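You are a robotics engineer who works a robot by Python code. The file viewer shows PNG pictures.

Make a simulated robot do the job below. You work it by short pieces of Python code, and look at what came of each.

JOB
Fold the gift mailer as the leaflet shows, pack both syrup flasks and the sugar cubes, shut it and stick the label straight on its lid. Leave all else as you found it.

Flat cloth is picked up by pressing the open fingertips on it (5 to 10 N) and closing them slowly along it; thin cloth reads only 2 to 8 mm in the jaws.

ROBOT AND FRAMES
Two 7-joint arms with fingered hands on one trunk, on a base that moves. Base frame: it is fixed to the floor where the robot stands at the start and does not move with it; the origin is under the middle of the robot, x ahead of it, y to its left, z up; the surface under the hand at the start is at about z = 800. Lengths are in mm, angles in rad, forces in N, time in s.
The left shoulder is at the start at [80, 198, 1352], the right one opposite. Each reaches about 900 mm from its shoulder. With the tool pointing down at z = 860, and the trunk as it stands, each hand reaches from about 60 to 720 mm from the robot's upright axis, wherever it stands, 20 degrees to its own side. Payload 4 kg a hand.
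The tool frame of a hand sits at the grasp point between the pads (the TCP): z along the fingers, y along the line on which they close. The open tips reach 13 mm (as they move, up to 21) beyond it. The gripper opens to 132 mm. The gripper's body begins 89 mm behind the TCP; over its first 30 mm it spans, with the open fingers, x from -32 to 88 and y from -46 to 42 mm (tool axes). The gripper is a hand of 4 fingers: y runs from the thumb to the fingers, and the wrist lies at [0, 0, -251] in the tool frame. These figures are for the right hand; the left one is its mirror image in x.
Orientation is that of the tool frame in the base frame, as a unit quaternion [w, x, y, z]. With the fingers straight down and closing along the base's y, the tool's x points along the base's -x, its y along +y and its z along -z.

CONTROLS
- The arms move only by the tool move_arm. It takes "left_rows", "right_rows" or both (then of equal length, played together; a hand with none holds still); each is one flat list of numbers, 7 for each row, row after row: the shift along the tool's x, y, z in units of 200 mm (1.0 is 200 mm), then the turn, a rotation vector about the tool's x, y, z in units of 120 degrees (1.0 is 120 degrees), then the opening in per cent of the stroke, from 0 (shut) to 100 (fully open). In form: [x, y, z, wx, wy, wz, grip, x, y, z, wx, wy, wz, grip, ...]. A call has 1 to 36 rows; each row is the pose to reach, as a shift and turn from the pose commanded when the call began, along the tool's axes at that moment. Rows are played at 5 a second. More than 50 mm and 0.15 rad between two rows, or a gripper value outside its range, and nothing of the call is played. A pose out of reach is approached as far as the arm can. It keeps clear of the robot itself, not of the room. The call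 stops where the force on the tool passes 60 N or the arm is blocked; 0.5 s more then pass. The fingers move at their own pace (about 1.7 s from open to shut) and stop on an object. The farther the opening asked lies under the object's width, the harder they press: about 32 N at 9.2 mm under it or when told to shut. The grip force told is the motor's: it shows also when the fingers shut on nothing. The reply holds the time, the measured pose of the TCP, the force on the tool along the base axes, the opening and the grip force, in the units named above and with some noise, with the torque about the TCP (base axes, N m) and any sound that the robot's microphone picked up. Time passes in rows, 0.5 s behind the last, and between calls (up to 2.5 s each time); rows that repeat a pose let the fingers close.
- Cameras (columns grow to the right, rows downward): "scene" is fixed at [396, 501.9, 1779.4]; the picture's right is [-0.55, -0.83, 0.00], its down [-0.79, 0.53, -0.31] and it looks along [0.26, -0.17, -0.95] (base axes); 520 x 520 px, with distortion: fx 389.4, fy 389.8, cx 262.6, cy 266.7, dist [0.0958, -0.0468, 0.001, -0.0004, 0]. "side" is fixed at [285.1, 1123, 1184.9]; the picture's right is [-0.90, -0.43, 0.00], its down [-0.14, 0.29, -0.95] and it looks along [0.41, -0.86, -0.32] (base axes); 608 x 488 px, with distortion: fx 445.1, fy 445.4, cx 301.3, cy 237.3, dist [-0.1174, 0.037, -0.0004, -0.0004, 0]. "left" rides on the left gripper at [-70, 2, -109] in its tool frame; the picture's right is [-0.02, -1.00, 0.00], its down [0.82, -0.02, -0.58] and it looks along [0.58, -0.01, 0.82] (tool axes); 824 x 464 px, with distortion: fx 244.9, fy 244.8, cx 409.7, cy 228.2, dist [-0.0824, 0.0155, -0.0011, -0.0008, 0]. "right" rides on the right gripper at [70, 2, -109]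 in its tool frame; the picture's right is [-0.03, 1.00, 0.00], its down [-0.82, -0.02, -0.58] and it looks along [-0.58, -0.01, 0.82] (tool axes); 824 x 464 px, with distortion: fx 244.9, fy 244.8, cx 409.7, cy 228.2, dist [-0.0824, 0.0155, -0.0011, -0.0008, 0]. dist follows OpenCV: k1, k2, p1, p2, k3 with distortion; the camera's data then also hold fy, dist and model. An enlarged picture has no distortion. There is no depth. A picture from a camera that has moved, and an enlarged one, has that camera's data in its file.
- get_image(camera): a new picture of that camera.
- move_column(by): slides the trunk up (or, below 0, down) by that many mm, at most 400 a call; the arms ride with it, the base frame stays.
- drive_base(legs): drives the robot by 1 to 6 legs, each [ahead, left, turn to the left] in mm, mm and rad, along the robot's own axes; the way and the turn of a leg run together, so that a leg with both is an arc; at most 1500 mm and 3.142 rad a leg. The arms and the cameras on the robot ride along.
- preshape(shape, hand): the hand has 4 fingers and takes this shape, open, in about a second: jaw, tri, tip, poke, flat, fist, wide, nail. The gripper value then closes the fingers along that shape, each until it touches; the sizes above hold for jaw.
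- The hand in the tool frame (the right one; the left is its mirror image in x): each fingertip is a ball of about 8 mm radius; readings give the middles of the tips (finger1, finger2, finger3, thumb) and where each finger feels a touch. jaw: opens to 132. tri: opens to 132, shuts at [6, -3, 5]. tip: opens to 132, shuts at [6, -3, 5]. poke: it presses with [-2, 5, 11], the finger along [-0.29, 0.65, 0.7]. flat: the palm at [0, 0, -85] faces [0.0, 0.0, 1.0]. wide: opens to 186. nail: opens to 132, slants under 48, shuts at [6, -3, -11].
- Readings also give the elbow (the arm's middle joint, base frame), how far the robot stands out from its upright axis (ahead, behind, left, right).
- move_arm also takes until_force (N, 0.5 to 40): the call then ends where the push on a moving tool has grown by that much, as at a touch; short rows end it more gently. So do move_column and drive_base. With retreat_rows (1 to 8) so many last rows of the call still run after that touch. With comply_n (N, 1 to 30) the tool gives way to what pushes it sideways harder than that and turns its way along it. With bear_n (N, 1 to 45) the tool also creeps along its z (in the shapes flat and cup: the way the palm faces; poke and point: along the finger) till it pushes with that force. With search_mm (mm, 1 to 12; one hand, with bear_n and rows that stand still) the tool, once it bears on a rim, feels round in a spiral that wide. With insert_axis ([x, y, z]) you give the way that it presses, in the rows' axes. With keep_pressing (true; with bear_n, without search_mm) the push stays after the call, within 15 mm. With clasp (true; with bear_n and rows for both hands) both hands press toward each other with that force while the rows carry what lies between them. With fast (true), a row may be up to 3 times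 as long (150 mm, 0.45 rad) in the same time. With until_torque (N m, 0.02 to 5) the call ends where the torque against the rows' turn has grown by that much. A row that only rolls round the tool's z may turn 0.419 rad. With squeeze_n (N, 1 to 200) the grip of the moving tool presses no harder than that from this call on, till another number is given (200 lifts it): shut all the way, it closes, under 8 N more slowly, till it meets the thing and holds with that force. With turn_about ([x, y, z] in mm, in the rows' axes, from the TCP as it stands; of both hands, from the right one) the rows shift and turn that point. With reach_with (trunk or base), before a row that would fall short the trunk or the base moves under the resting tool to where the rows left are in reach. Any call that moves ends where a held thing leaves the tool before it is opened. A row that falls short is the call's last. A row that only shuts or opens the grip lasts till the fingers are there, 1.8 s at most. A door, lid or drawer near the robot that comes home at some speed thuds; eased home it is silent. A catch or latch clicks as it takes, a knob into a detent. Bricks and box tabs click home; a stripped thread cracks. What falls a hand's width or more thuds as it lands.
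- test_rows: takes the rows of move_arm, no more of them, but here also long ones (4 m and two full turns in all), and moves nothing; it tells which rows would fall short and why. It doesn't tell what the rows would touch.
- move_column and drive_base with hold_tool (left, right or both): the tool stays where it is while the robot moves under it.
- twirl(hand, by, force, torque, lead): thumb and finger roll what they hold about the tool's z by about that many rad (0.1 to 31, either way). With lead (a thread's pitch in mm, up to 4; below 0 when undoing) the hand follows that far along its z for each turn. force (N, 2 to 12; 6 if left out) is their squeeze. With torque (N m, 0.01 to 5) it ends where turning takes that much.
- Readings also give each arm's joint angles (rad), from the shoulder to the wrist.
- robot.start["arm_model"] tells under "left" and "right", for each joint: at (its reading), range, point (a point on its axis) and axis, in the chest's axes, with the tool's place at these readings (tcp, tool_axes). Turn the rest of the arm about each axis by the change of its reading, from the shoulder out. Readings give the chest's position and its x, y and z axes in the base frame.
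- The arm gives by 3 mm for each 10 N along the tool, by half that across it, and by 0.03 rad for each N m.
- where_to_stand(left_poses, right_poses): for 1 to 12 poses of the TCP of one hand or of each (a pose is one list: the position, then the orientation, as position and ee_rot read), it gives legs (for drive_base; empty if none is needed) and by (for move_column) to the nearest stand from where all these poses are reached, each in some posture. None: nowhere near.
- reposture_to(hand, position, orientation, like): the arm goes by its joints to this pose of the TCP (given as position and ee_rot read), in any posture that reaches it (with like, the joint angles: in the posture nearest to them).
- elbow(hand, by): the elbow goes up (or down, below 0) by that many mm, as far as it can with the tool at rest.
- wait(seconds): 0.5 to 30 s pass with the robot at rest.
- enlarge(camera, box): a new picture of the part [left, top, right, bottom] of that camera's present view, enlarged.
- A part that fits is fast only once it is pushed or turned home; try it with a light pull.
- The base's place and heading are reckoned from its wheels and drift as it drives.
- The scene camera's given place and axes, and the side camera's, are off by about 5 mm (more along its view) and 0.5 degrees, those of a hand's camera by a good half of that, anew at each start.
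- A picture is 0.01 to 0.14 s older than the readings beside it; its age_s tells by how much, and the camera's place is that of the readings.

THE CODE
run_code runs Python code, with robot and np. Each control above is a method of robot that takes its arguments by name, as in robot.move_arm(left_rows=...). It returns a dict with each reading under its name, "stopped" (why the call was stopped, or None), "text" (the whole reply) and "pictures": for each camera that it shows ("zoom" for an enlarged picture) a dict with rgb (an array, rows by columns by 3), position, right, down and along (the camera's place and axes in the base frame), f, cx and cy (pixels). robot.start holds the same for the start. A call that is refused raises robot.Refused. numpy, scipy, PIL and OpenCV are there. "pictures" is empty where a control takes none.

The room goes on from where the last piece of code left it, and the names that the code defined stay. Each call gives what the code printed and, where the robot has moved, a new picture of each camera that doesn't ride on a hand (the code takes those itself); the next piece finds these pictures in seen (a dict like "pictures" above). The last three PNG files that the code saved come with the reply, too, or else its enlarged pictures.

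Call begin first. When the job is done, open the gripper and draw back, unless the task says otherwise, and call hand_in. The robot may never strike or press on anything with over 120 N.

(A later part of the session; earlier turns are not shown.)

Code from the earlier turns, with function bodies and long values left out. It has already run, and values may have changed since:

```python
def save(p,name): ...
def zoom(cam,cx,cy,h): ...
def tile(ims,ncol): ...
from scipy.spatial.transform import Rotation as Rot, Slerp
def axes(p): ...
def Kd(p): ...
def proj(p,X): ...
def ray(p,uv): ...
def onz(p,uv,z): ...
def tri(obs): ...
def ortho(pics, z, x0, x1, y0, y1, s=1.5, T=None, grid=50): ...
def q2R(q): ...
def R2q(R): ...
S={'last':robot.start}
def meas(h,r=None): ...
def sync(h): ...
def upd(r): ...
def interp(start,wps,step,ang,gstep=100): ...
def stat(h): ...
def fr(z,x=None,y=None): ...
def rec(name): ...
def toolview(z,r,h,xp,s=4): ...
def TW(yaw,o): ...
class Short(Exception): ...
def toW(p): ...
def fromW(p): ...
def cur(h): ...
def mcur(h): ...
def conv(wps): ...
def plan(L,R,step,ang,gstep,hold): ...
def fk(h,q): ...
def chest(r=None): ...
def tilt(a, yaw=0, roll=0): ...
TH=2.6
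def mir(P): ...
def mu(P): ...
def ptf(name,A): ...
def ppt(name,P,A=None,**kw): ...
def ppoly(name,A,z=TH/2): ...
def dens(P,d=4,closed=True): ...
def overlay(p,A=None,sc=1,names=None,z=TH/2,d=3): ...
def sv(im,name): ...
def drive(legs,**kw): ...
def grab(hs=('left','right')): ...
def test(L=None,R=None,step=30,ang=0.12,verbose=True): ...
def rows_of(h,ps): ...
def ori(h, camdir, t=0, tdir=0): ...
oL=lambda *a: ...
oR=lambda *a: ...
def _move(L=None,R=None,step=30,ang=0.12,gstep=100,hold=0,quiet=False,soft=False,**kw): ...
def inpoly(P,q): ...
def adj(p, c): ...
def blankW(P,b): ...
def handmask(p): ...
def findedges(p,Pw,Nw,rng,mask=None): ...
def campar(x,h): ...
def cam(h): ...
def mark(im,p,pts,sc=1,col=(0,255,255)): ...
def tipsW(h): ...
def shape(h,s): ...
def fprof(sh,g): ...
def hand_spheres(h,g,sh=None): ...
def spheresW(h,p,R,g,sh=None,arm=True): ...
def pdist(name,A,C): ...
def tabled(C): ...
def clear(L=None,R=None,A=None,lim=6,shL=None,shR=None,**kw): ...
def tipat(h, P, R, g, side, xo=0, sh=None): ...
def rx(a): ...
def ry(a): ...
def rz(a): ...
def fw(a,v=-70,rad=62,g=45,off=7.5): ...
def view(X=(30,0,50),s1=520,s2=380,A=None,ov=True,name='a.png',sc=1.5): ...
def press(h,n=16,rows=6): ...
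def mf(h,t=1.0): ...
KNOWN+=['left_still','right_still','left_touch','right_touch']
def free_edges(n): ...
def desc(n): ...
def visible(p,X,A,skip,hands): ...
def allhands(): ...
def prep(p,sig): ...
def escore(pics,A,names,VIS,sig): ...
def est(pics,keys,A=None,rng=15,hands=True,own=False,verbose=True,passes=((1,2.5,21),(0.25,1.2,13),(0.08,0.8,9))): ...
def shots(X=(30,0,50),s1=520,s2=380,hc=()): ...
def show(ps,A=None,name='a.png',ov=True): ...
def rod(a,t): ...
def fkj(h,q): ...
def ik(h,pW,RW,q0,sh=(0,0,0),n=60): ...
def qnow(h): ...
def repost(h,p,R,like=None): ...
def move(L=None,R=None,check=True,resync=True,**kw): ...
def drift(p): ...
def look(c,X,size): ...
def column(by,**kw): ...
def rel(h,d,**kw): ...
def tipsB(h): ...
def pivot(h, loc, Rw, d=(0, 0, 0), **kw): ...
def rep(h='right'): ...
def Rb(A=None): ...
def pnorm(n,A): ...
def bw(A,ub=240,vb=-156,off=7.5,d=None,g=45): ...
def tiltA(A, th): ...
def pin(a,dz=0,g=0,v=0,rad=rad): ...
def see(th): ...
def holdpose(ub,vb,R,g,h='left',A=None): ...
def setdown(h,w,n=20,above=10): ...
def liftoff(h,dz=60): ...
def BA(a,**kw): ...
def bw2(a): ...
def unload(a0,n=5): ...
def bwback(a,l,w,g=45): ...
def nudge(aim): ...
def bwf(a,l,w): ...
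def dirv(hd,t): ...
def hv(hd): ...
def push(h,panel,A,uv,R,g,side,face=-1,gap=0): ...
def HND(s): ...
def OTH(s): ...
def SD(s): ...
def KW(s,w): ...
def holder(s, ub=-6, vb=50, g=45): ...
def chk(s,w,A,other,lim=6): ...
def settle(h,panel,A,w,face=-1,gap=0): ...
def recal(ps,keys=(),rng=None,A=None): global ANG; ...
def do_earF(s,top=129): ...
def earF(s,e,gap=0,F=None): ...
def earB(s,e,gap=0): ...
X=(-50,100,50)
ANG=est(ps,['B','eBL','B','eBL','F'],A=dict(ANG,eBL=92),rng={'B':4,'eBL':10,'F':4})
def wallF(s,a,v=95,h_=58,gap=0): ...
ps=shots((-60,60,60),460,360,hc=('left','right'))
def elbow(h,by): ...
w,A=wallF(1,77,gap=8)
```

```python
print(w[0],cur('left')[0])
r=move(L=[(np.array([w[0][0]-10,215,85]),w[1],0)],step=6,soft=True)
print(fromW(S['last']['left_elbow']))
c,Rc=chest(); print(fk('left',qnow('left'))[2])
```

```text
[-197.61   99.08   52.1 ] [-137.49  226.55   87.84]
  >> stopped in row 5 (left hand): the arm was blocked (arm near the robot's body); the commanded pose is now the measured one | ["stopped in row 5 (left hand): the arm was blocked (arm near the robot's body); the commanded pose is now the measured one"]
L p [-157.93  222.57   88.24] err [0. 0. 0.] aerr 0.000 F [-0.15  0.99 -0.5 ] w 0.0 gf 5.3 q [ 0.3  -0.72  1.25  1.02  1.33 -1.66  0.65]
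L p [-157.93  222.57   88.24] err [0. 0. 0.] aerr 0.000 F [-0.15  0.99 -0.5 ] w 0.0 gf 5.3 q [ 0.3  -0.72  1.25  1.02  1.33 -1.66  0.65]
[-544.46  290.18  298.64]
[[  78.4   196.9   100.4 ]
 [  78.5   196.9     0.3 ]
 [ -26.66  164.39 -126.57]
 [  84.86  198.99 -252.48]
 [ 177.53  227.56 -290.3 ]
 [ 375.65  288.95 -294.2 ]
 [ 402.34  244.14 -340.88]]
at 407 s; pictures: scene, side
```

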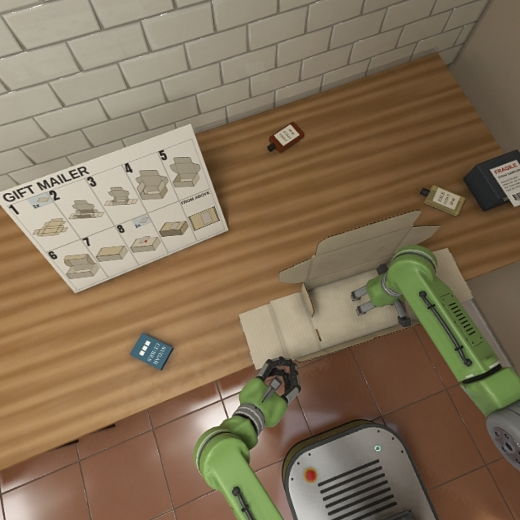

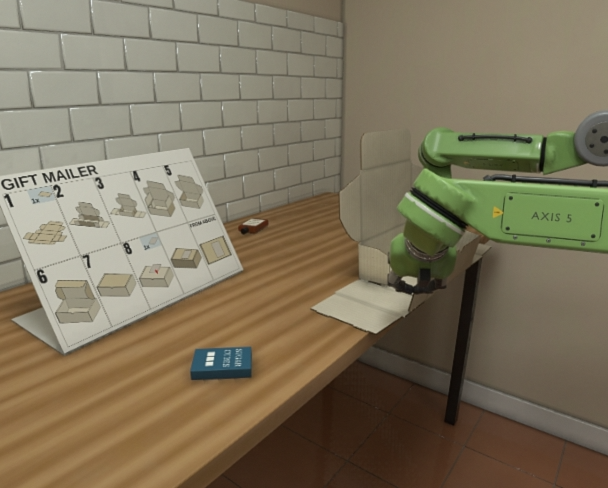

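```python
drive([[-30,45,0]],hold_tool='both'); column(-60,hold_tool='both'); drive([[-35,0,0]],hold_tool='both'); stat('left');stat('right'); print(S['last'].get('right_still pressing with'))
ps=shots((-60,60,60),460,360,hc=('left','right')); recal(ps,['F'],{'F':3})
w,A=wallF(1,77,gap=8)
move(L=[(np.array([w[0][0]-8,200,80]),w[1],0),(w[0]+[-8,0,0],w[1],0),w],step=12)
move(L=[wallF(1,a)[0] for a in(80,84,88,91)],step=4); print(mf('left',2),S['last'].get('left_touch'))
X=(-120,20,50); ps=shots(X,380,320,hc=('left',)); A=est(ps,['F'],A=dict(ANG,F=90),rng=5)
move(L=[wallF(1,a)[0] for a in(88,84,80,74)],step=4); mf('left',1)
ps=shots(X,380,320,hc=('left',)); A=est(ps,['F'],A=dict(ANG,F=85),rng=7); show(ps,A)
```

```text
base [-658.9   136.04] -0.23124065778366187 None []
chest z 523.1427328014736 None
base [-694.   138.3] 0.22712557832099556 None []
L p [-158.15  221.8    89.04] err [0. 0. 0.] aerr 0.000 F [-0.63  0.05 -0.7 ] w 0.0 gf 4.6 q [ 0.13 -0.49  1.2   0.93  1.25 -1.57  0.8 ]
R p [-67.89 -55.28  15.24] err [0. 0. 0.] aerr 0.000 F [-3.25  1.46 20.3 ] w 59.7 gf 0.0 q [-0.01  0.5   0.55  0.45  0.57 -1.8  -0.96]
22
est {'x': -65.2, 'y': -3.1, 'yaw': -1.5, 'F': 78.0}
est {'x': -64.2, 'y': -6.6, 'yaw': -1.6}
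drift [ 1.67 -1.85 -0.1 ]
L p [-194.76   95.25   50.64] err [ 1.5  -0.46 -1.46] aerr 0.007 F [0.07 0.12 0.1 ] w 0.0 gf 5.7 q [-0.31 -0.63  1.18  1.02  0.81 -1.1   1.11]
L p [-169.03   95.8    65.04] err [-0.14  0.82  1.23] aerr 0.006 F [-1.5   1.07 -0.1 ] w 0.0 gf 4.7 q [-0.29 -0.54  1.18  0.97  0.82 -1.15  1.13]
[-0.6   0.16  0.34] [[-18.5, 27.8, -2.0], None, None, None]
est {'F': 88.7}
L p [-195.76   95.51   52.24] err [-3.41 -0.09  1.29] aerr 0.006 F [-0.51  0.8  -0.3 ] w 0.0 gf 5.0 q [-0.31 -0.63  1.18  1.02  0.81 -1.1   1.11]
est {'F': 82.7}
at 434 s; pictures: scene, side, a.png
```

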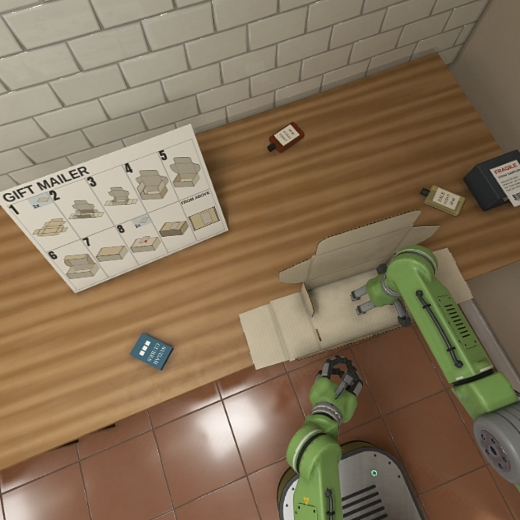

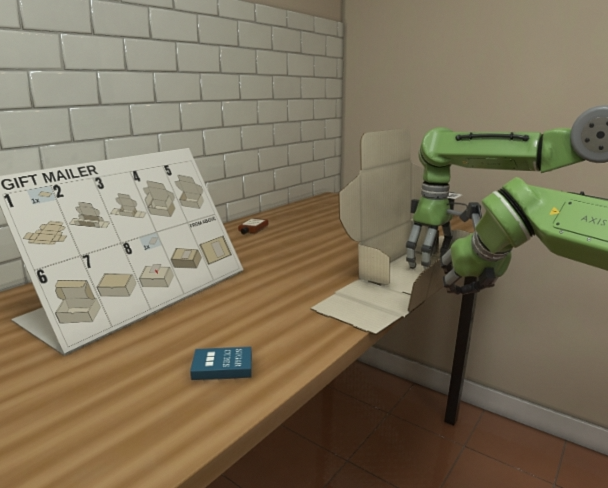

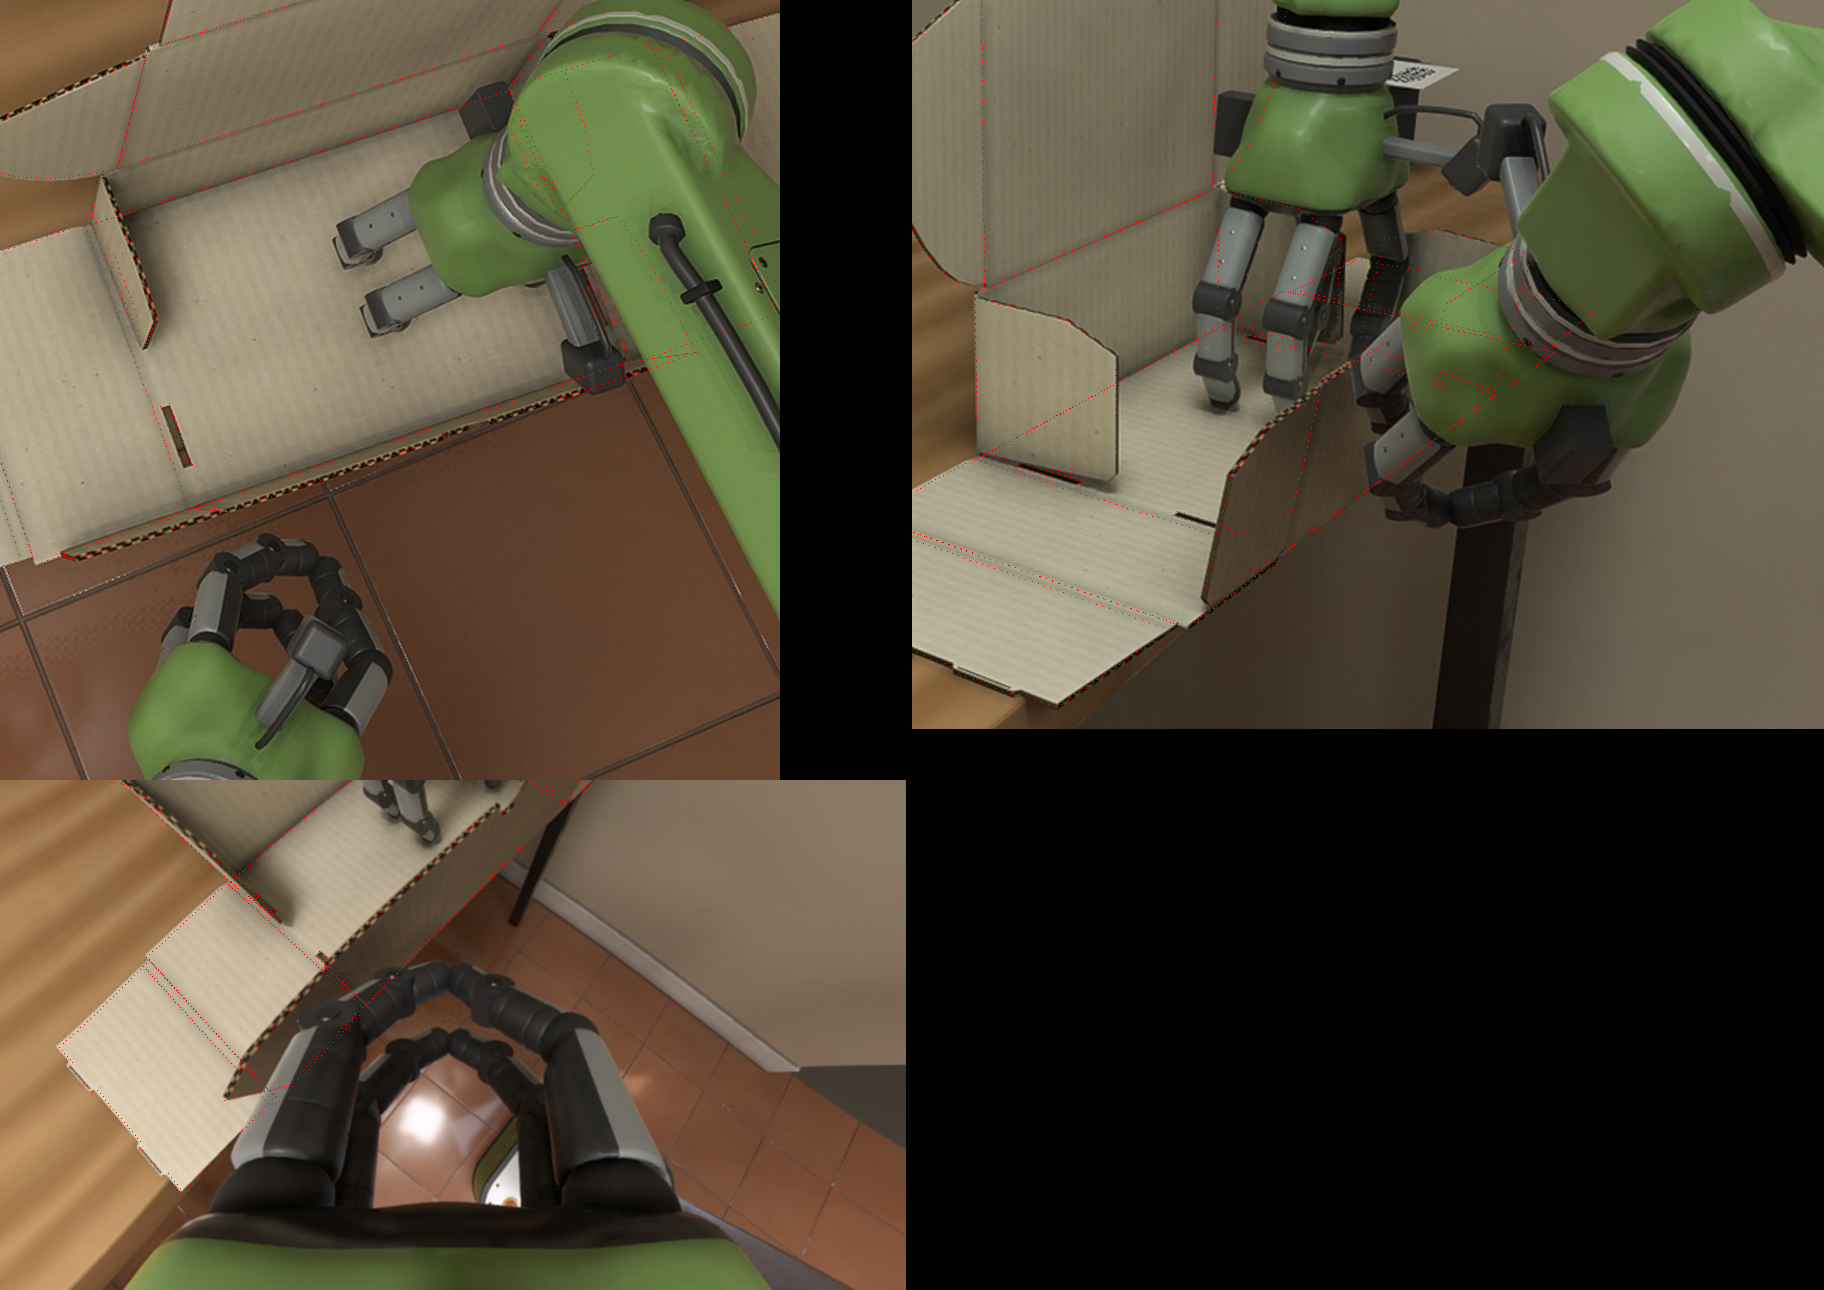

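```python
ANG['F']=82.7
move(L=[([-200,150,150],None,20),([-150,220,150],oL(-70,15,-70),45)])
liftoff('right',120)
move(R=[([-130,-90,150],None,None)])
drive([[5,-135,0]])
move(L=[([-110,130,140],oL(-130),45)],R=[([-130,-180,150],oR(120),45)])
ps=shots((-60,0,60),500,380,hc=('left','right')); recal(ps,['F','B','eFR','eBR','eBL'],{'F':3,'B':3,'eFR':5,'eBR':5,'eBL':5}); show(ps)
def fcage(a,v,g,du=0,rad=56):
    A=dict(ANG,F=a); R=Rb()*rx(10)*ry((a-90)*0.35)*oR(90); P=ppt('F',[-76.7-rad,v,TH/2],A)+Rb().apply([du,0,0])
    return (P-R.apply([0,0,5.5]),R,g),A
HL=holder(1,ub=2,vb=52)
for a,v,g,du,e in((83,-85,40,0,93),(83,-100,40,0,80),(83,-112,30,0,50),(83,-120,15,0,30),(85,-120,0,0,0),(105,-120,0,0,0),(125,-120,0,0,0)):
    w,A=fcage(a,v,g,du); A['eFR']=e; print(a,v,w[0],chk(-1,w,A,HL))
print(clear(L=HL,A=dict(ANG,F=125),lim=8))
```

```text
L p [-148.62  219.95  149.84] err [ 1.38 -0.05 -0.16] aerr 0.007 F [-0.85 -0.32 -0.2 ] w 57.9 gf 0.1 q [-0.12 -0.16  1.43  0.58  0.99 -2.15  1.27]
R p [-129.3   -90.83  150.14] err [ 0.7  -0.83  0.14] aerr 0.008 F [-0.34 -0.29 -0.1 ] w 59.9 gf 0.0 q [ 0.07  0.05  1.29  0.52  0.89 -2.37 -0.7 ]
base [-688.16    4.42] 0.22712557832099556 None []
L p [-111.64  131.79  141.04] err [-1.64  1.79  1.04] aerr 0.006 F [-0.12 -0.34 -0.2 ] w 58.5 gf 0.0 q [-0.14  0.15  1.13  0.58  0.88 -2.37  0.32]
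R p [-129.31 -179.48  150.84] err [0.69 0.52 0.84] aerr 0.005 F [ 0.49  0.12 -0.3 ] w 59.9 gf 0.0 q [-0.03 -0.01  1.48  0.31  0.8  -2.24  0.31]
est {'x': -64.6, 'y': -6.6, 'yaw': -1.5, 'F': 82.9, 'B': 86.5, 'eFR': 91.8, 'eBR': 92.2, 'eBL': 90.9}
est {'x': -64.3, 'y': -6.4, 'yaw': -1.6}
drift [ 1.91 -1.7  -0.1 ]
83 -85 [-150.37  -90.2    62.28] ['R.dist+-eFR 0', 'R.mid+-eFR -2', 'R.tip+-eFR 5']
83 -100 [-150.75 -105.19   62.28] ['R.dist+-eFR -4', 'R.mid+-eFR -6', 'R.tip+-eFR -3']
83 -112 [-151.06 -117.19   62.28] ['R.dist+-eFR 2', 'R.tip+-eFR -0']
83 -120 [-151.27 -125.19   62.28] ['R.dist+-eFR -1', 'R.tip+-eFR -5']
85 -120 [-149.26 -125.24   62.49] ['R.dist+-F 2', 'R.dist--F 1', 'R.tip+-F -3', 'R.tip--F -4', 'R.dist+-eFR 1', 'R.dist--eFR 1', 'R.tip+-eFR -4', 'R.tip--eFR -3']
105 -120 [-129.23 -125.75   60.77] ['R.dist+-F -0', 'R.dist--F 3', 'R.tip+-F -4', 'R.tip--F -3', 'R.dist+-eFR 1', 'R.dist--eFR 1', 'R.tip+-eFR -3', 'R.tip--eFR -4']
125 -120 [-110.94 -126.21   52.46] ['R.dist+-F -3', 'R.dist--F 4', 'R.mid+-F 4', 'R.tip+-F -5', 'R.tip--F -2', 'R.dist+-eFR 1', 'R.dist--eFR 0', 'R.tip+-eFR -2', 'R.tip--eFR -6']
['L.dist+-base 5', 'L.dist--base 5', 'L.tip+-base 1', 'L.tip--base 1', 'L.mid--F 5', 'L.prox+-F 6', 'L.prox--F 2', 'L.dist--eBL 6', 'L.mid--eBL 1', 'L.prox--eBL 3', 'L.dist+-table 7', 'L.dist--table 7', 'L.tip+-table 3', 'L.tip--table 3']
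at 447 s; pictures: scene, side, a.png
```

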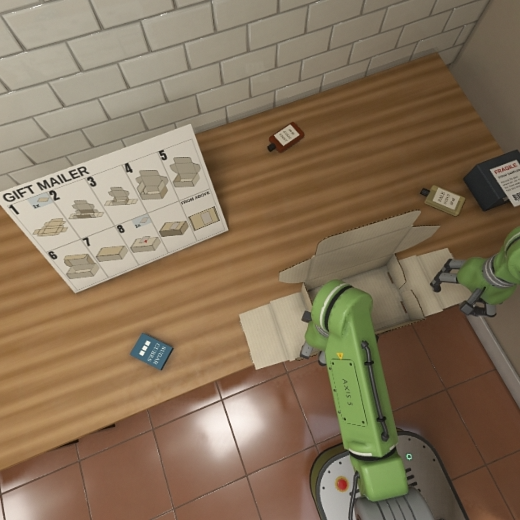

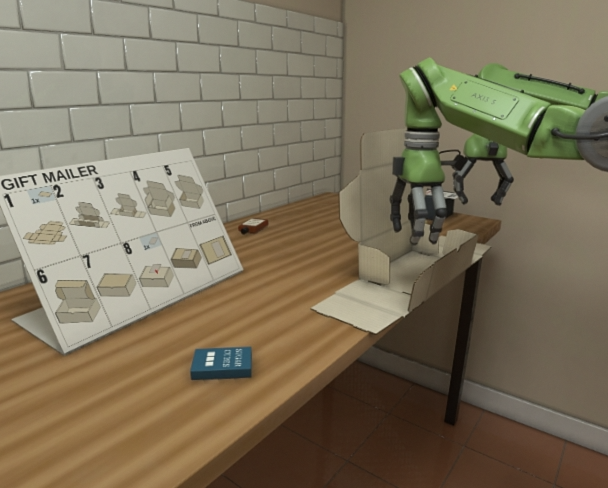

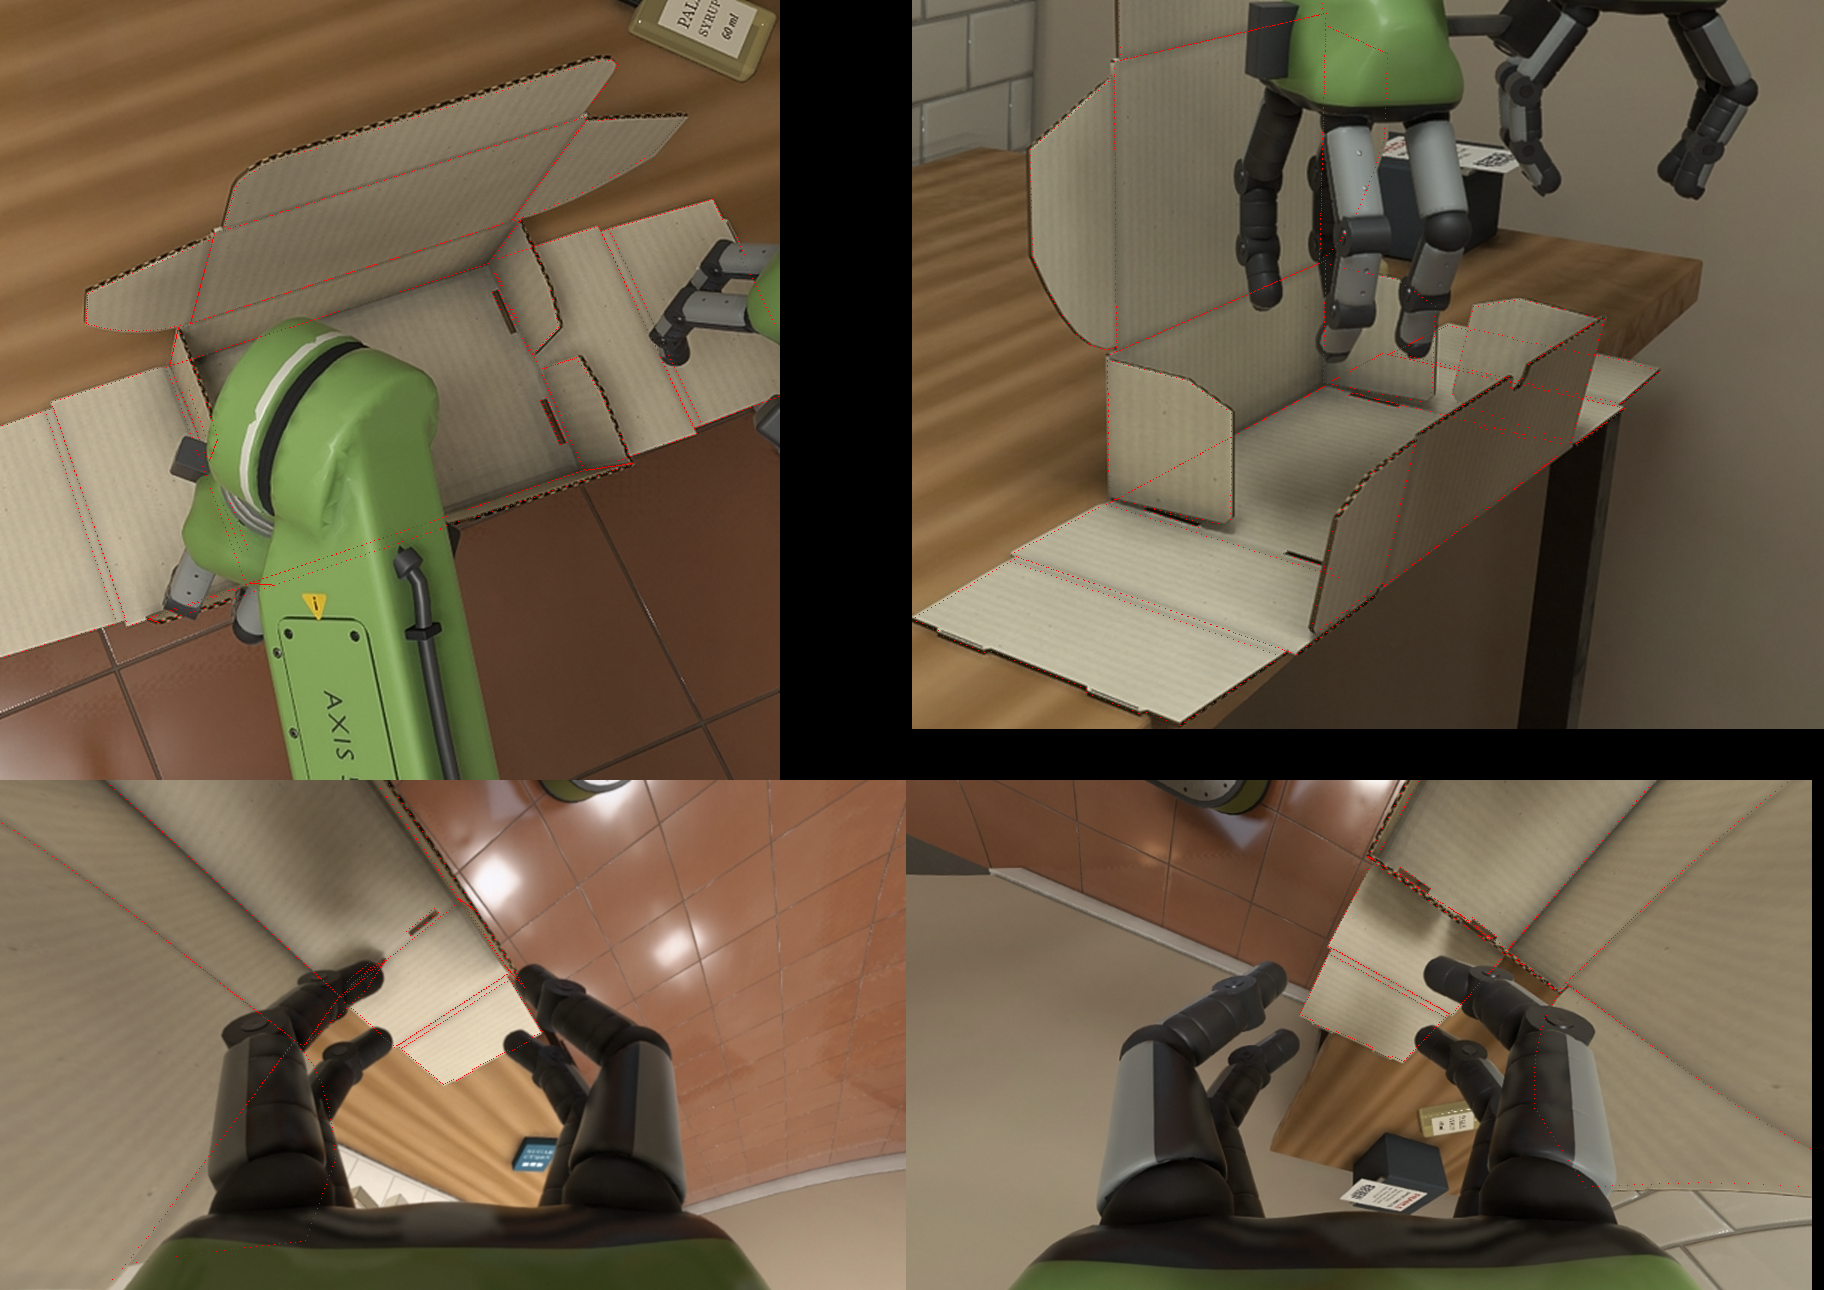

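```python
HL=holder(1,ub=12,vb=38,g=35); print(clear(L=HL,A=dict(ANG,F=126),lim=6))
move(L=[(HL[0]+[-5,0,115],HL[1],35)]); setdown('left',HL,24)
w0,_=fcage(83,-72,40); print(chk(-1,w0,ANG,HL))
move(R=[(w0[0]+[0,-10,70],w0[1],40),(w0[0]+[0,0,45],w0[1],40)]); move(R=[w0],step=12)
for v,g in((-90,40),(-102,38),(-112,30),(-121,17)):
    move(R=[fcage(84,v,g)[0]],step=5,gstep=4,resync=False,quiet=True); print(v,g,mf('right',.5),S['last'].get('right_touch'))
X=(-120,-100,50); ps=shots(X,340,300,hc=('right',)); A=est(ps,['F','eFR','F'],A=dict(ANG,F=78,eFR=35),rng={'F':8,'eFR':25}); show(ps,A)
```

```text
['L.dist+-base 5', 'L.dist--base 5', 'L.tip+-base 1', 'L.tip--base 1', 'L.tip+-table 3', 'L.tip--table 3']
L p [-56.82  31.59 130.74] err [-0.38  0.35 -0.04] aerr 0.006 F [-0.8   0.32  0.6 ] w 45.6 gf 0.1 q [-0.3   0.62  0.63  0.52  0.78 -2.21 -0.5 ]
L p [-51.75  31.52  14.44] err [0. 0. 0.] aerr 0.000 F [-9.17  1.63 25.5 ] w 46.6 gf 0.0 q [-0.3   0.82  0.19  0.43  0.53 -1.72 -0.76]
['HANDS arm-cam 25']
R p [-146.06  -77.81  104.34] err [ 3.98 -0.61 -2.94] aerr 0.004 F [ 0.65  0.68 -0.2 ] w 52.0 gf 0.0 q [-0.16 -0.13  1.43  0.46  0.85 -2.06  0.91]
R p [-150.81  -77.35   63.54] err [-0.78 -0.14  1.26] aerr 0.004 F [ 0.51 -0.39  0.1 ] w 52.0 gf 0.2 q [-0.16 -0.15  1.34  0.48  0.79 -1.94  0.84]
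-90 40 [-0.1  -0.13  0.1 ] None
-102 38 [0.08 0.3  0.41] [None, [-25.2, 29.7, 3.9], None, None]
-112 30 [0.79 0.3  0.01] [None, [-24.3, 23.1, 4.4], None, None]
-121 17 [-0.01  0.48  0.46] [None, [-22.0, 11.2, 4.5], None, [19.3, -9.7, 3.8]]
est {'F': 76.7, 'eFR': 31.0}
at 465 s; pictures: scene, side, a.png
```

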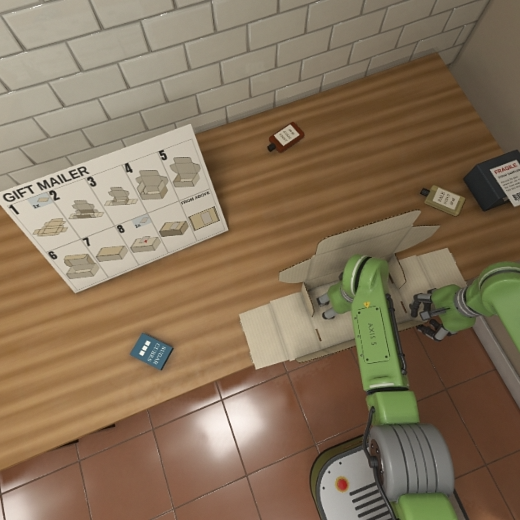

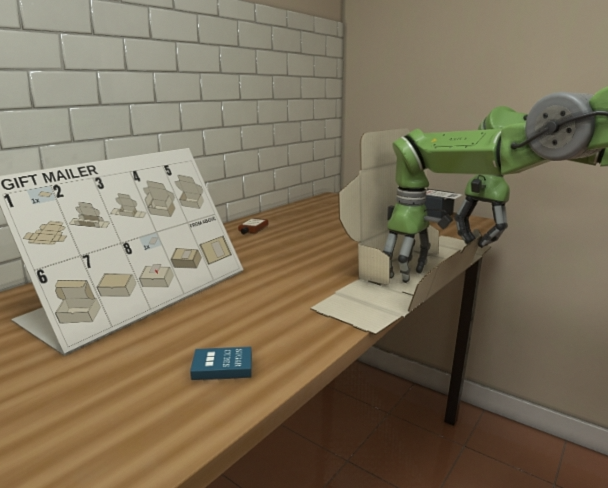

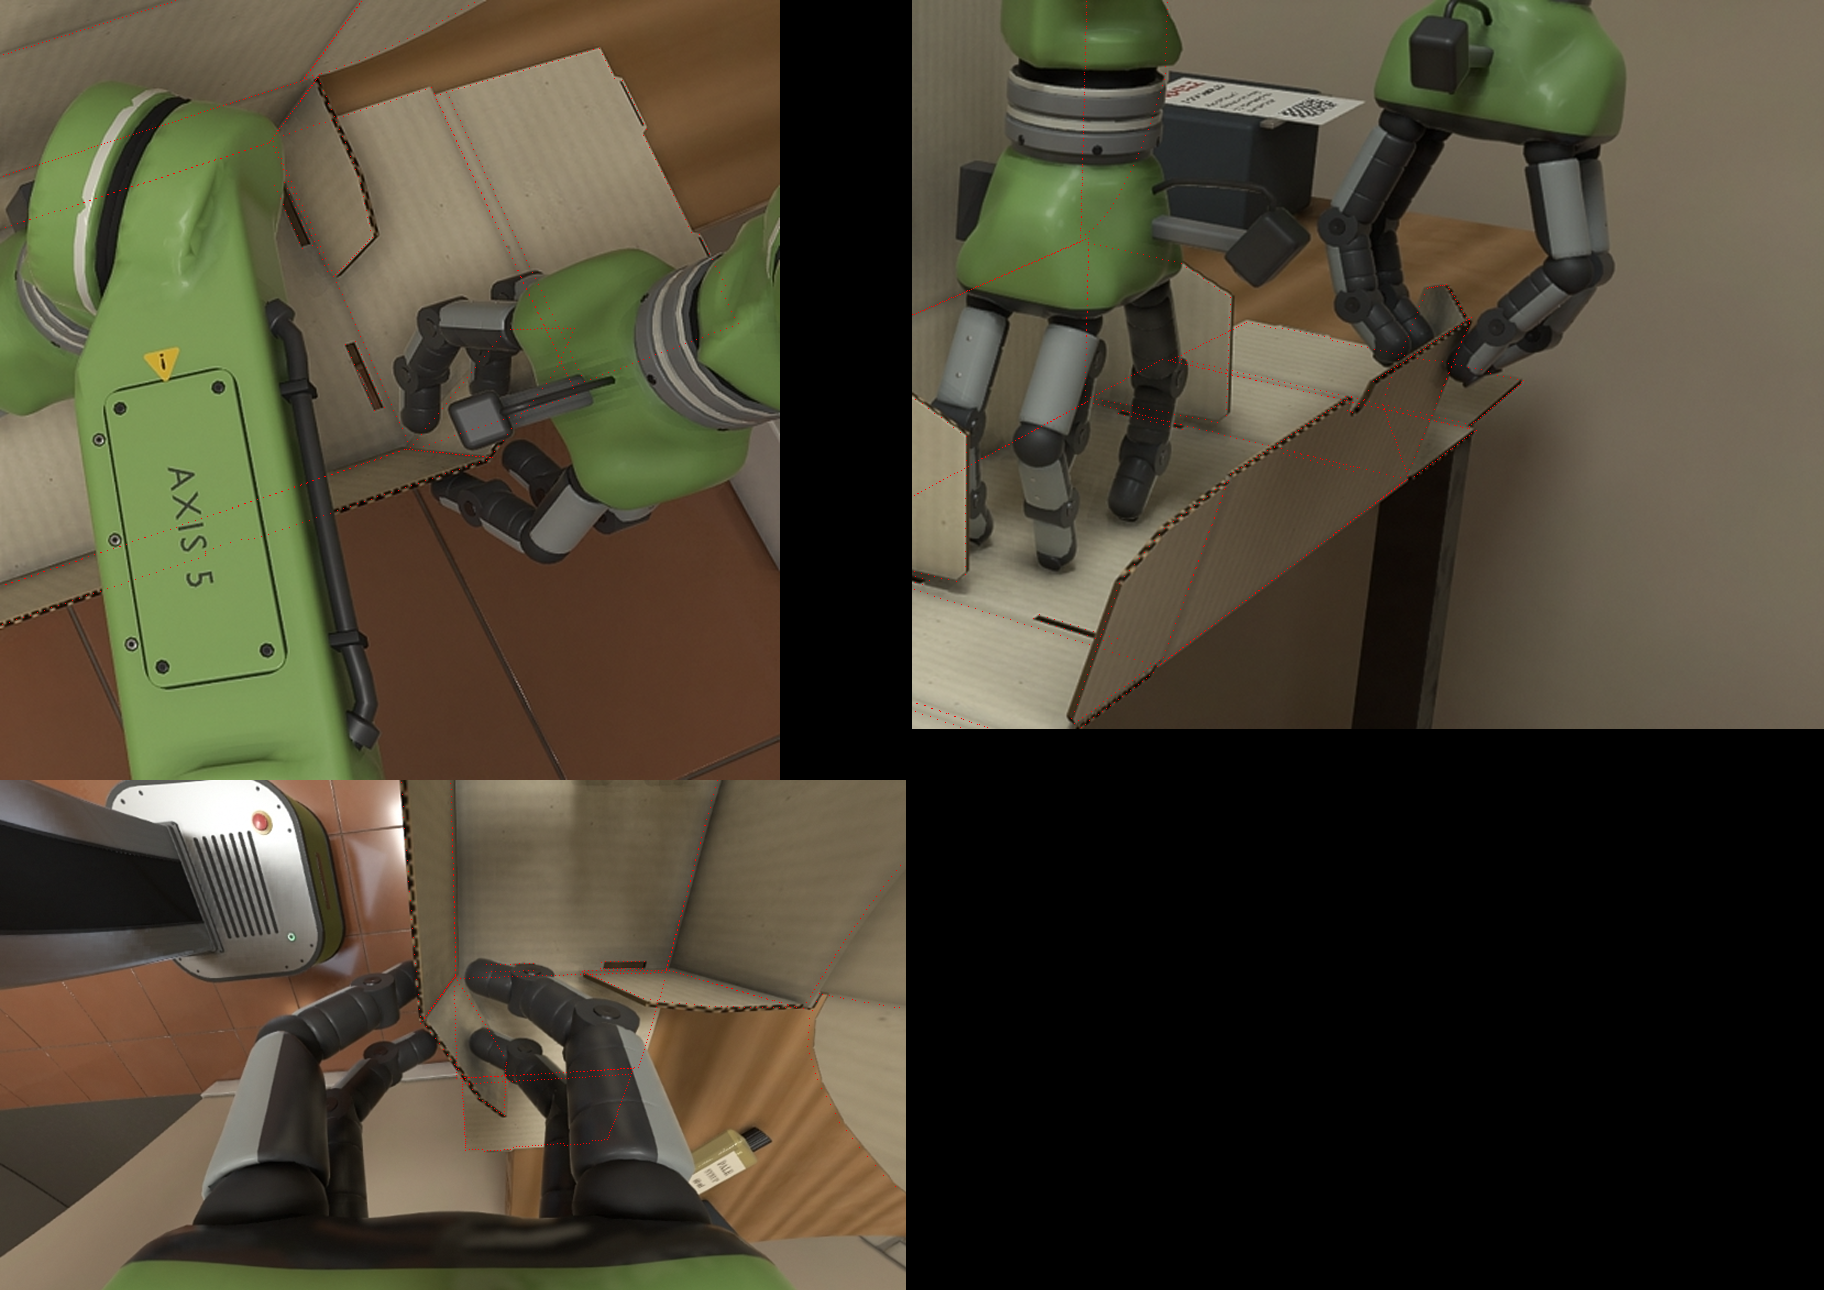

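```python
def fpin(a,g=0):
    (p,R,_),A=fcage(a,-121,g); c=p+R.apply([0,0,5.5]); R=Rot.from_rotvec(ptf('F',A)[0].apply([-1,0,0])*np.radians(-2))*R
    return (c-R.apply([0,0,5.5]),R,g)
move(R=[fpin(84,8),fpin(84,0)],hold=2,squeeze_n=14,resync=False); print(mf('right',.5),S['last'].get('right_touch'))
ps=shots(X,340,300,hc=('right',)); A=est(ps,['F','eFR','F'],A=dict(ANG,F=84,eFR=0),rng={'F':6,'eFR':10})
for a in(96,108,118):
    move(R=[fpin(b) for b in(a-8,a-4,a)],resync=False,quiet=True); f=mf('right',.5); print(a,f,mf('left',.5))
    if np.linalg.norm(f)>12: break
ps=shots(X,340,300,hc=('right',)); A=est(ps,['F','eFR','F'],A=dict(ANG,F=a,eFR=0),rng={'F':7,'eFR':8}); show(ps,A)
```

```text
R p [-150.99 -126.56   64.14] err [-0.66 -0.33  1.75] aerr 0.009 F [0.24 0.68 0.3 ] w 13.9 gf 10.2 q [-0.05 -0.19  1.37  0.5   0.82 -1.97  0.78]
[ 0.08 -0.11  0.  ] [[18.7, -0.6, 1.7], [-18.6, 2.7, 3.2], [-18.0, -0.1, 0.9], [19.1, -4.6, 2.7]]
est {'F': 81.9, 'eFR': 2.7}
96 [-1.11 -0.43 -0.03] [-6.13  1.4  24.87]
108 [-3.78 -1.26  1.05] [-3.38  2.09 23.59]
118 [-4.81  0.    6.26] [-2.67  1.16 23.48]
est {'F': 110.8, 'eFR': -1.9}
at 473 s; pictures: scene, side, a.png
```

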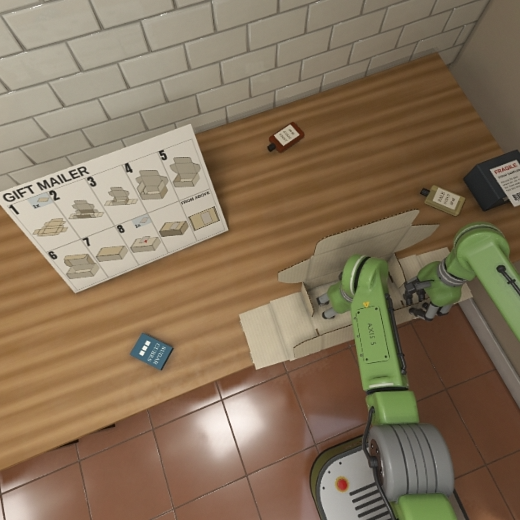

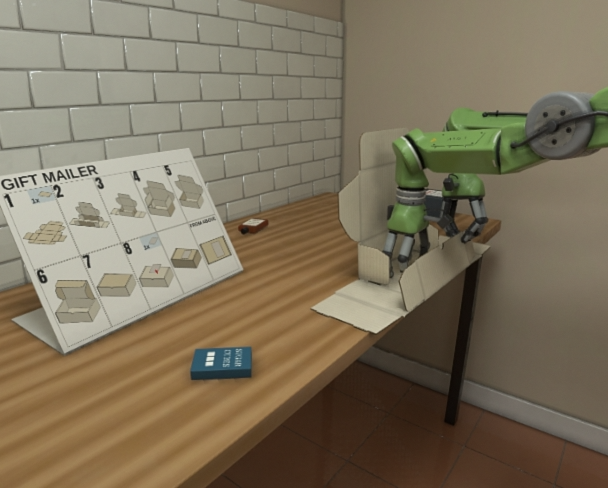

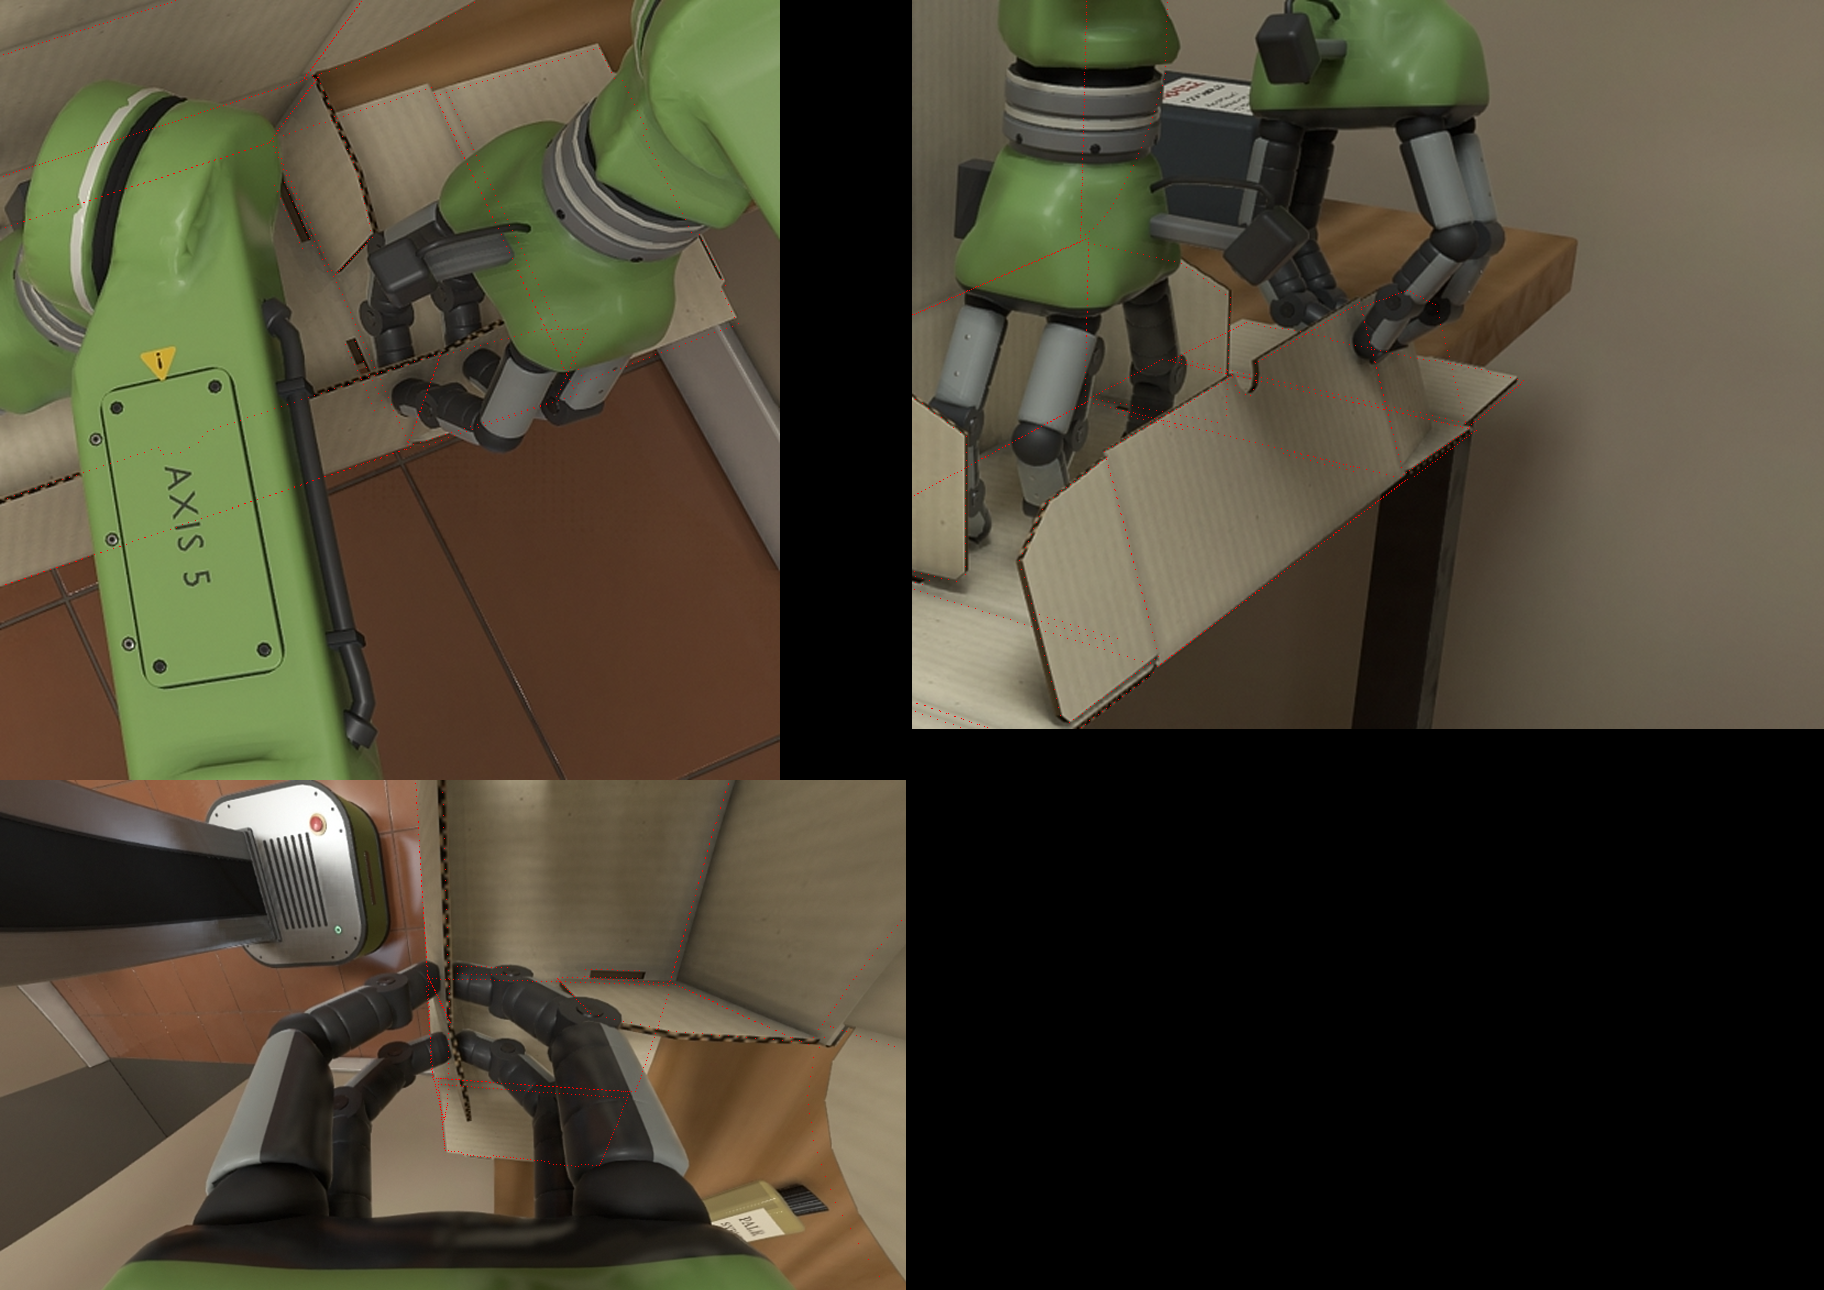

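```python
def fpin(a,g=0,rad=56):
    (p,R,_),A=fcage(a,-121,g,rad=rad); c=p+R.apply([0,0,5.5]); R=Rot.from_rotvec(ptf('F',A)[0].apply([-1,0,0])*np.radians(-2))*R
    return (c-R.apply([0,0,5.5]),R,g)
a=118; Fa=110.8
for it in range(4):
    da=min(8,126-Fa); 
    if da<1: break
    a+=da; move(R=[fpin(a-da/2,rad=57.5),fpin(a,rad=58)],resync=False,quiet=True); f=mf('right',.5)
    ps=shots(X,340,300,hc=('right',)); A=est(ps,['x','yaw','F','eFR','F'],A=dict(A,F=Fa+da),rng={'x':3,'yaw':1.5,'F':5,'eFR':4}); Fa=A['F']; print(a,f)
    if np.linalg.norm(f)>14: break
move(R=[fpin(b,rad=57) for b in np.arange(a-5,91,-5)]+[fpin(92)],resync=False); print(mf('right',.5))
move(R=[fpin(92,12),fpin(92,40)],gstep=6,resync=False)
rel('right',[0,0,50],step=12)
ps=shots(X,340,300,hc=('right',)); ANG=est(ps,['x','y','yaw','F','eFR','F','eFR','eBR'],A=dict(A,F=90,eFR=28),rng={'x':3,'y':3,'yaw':1.5,'F':6,'eFR':28,'eBR':5}); show(ps)
```

```text
est {'x': -62.4, 'yaw': -1.3, 'F': 116.8, 'eFR': -7.2}
126 [-6.05  0.04  8.04]
est {'x': -62.7, 'yaw': -1.2, 'F': 124.4, 'eFR': -5.8}
134 [-6.32  0.63 13.38]
R p [-142.54 -126.51   64.94] err [-0.29 -0.09  2.27] aerr 0.008 F [ 0.49 -0.29  0.4 ] w 14.7 gf 9.5 q [-0.05 -0.06  1.23  0.57  0.9  -2.13  0.88]
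[ 0.48 -0.77 -0.06]
R p [-142.88 -126.39   65.44] err [-0.63  0.03  2.77] aerr 0.005 F [ 0.02  0.32 -0.2 ] w 51.3 gf 0.0 q [-0.05 -0.06  1.23  0.56  0.9  -2.13  0.88]
R p [-143.93 -126.34  115.04] err [-1.04  0.05 -0.4 ] aerr 0.005 F [-0.48  1.12 -0.8 ] w 51.5 gf 0.1 q [-0.06 -0.07  1.37  0.51  0.99 -2.26  0.98]
est {'x': -63.4, 'y': -6.9, 'yaw': -0.9, 'F': 86.8, 'eFR': 18.4, 'eBR': 90.7}
at 483 s; pictures: scene, side, a.png
```

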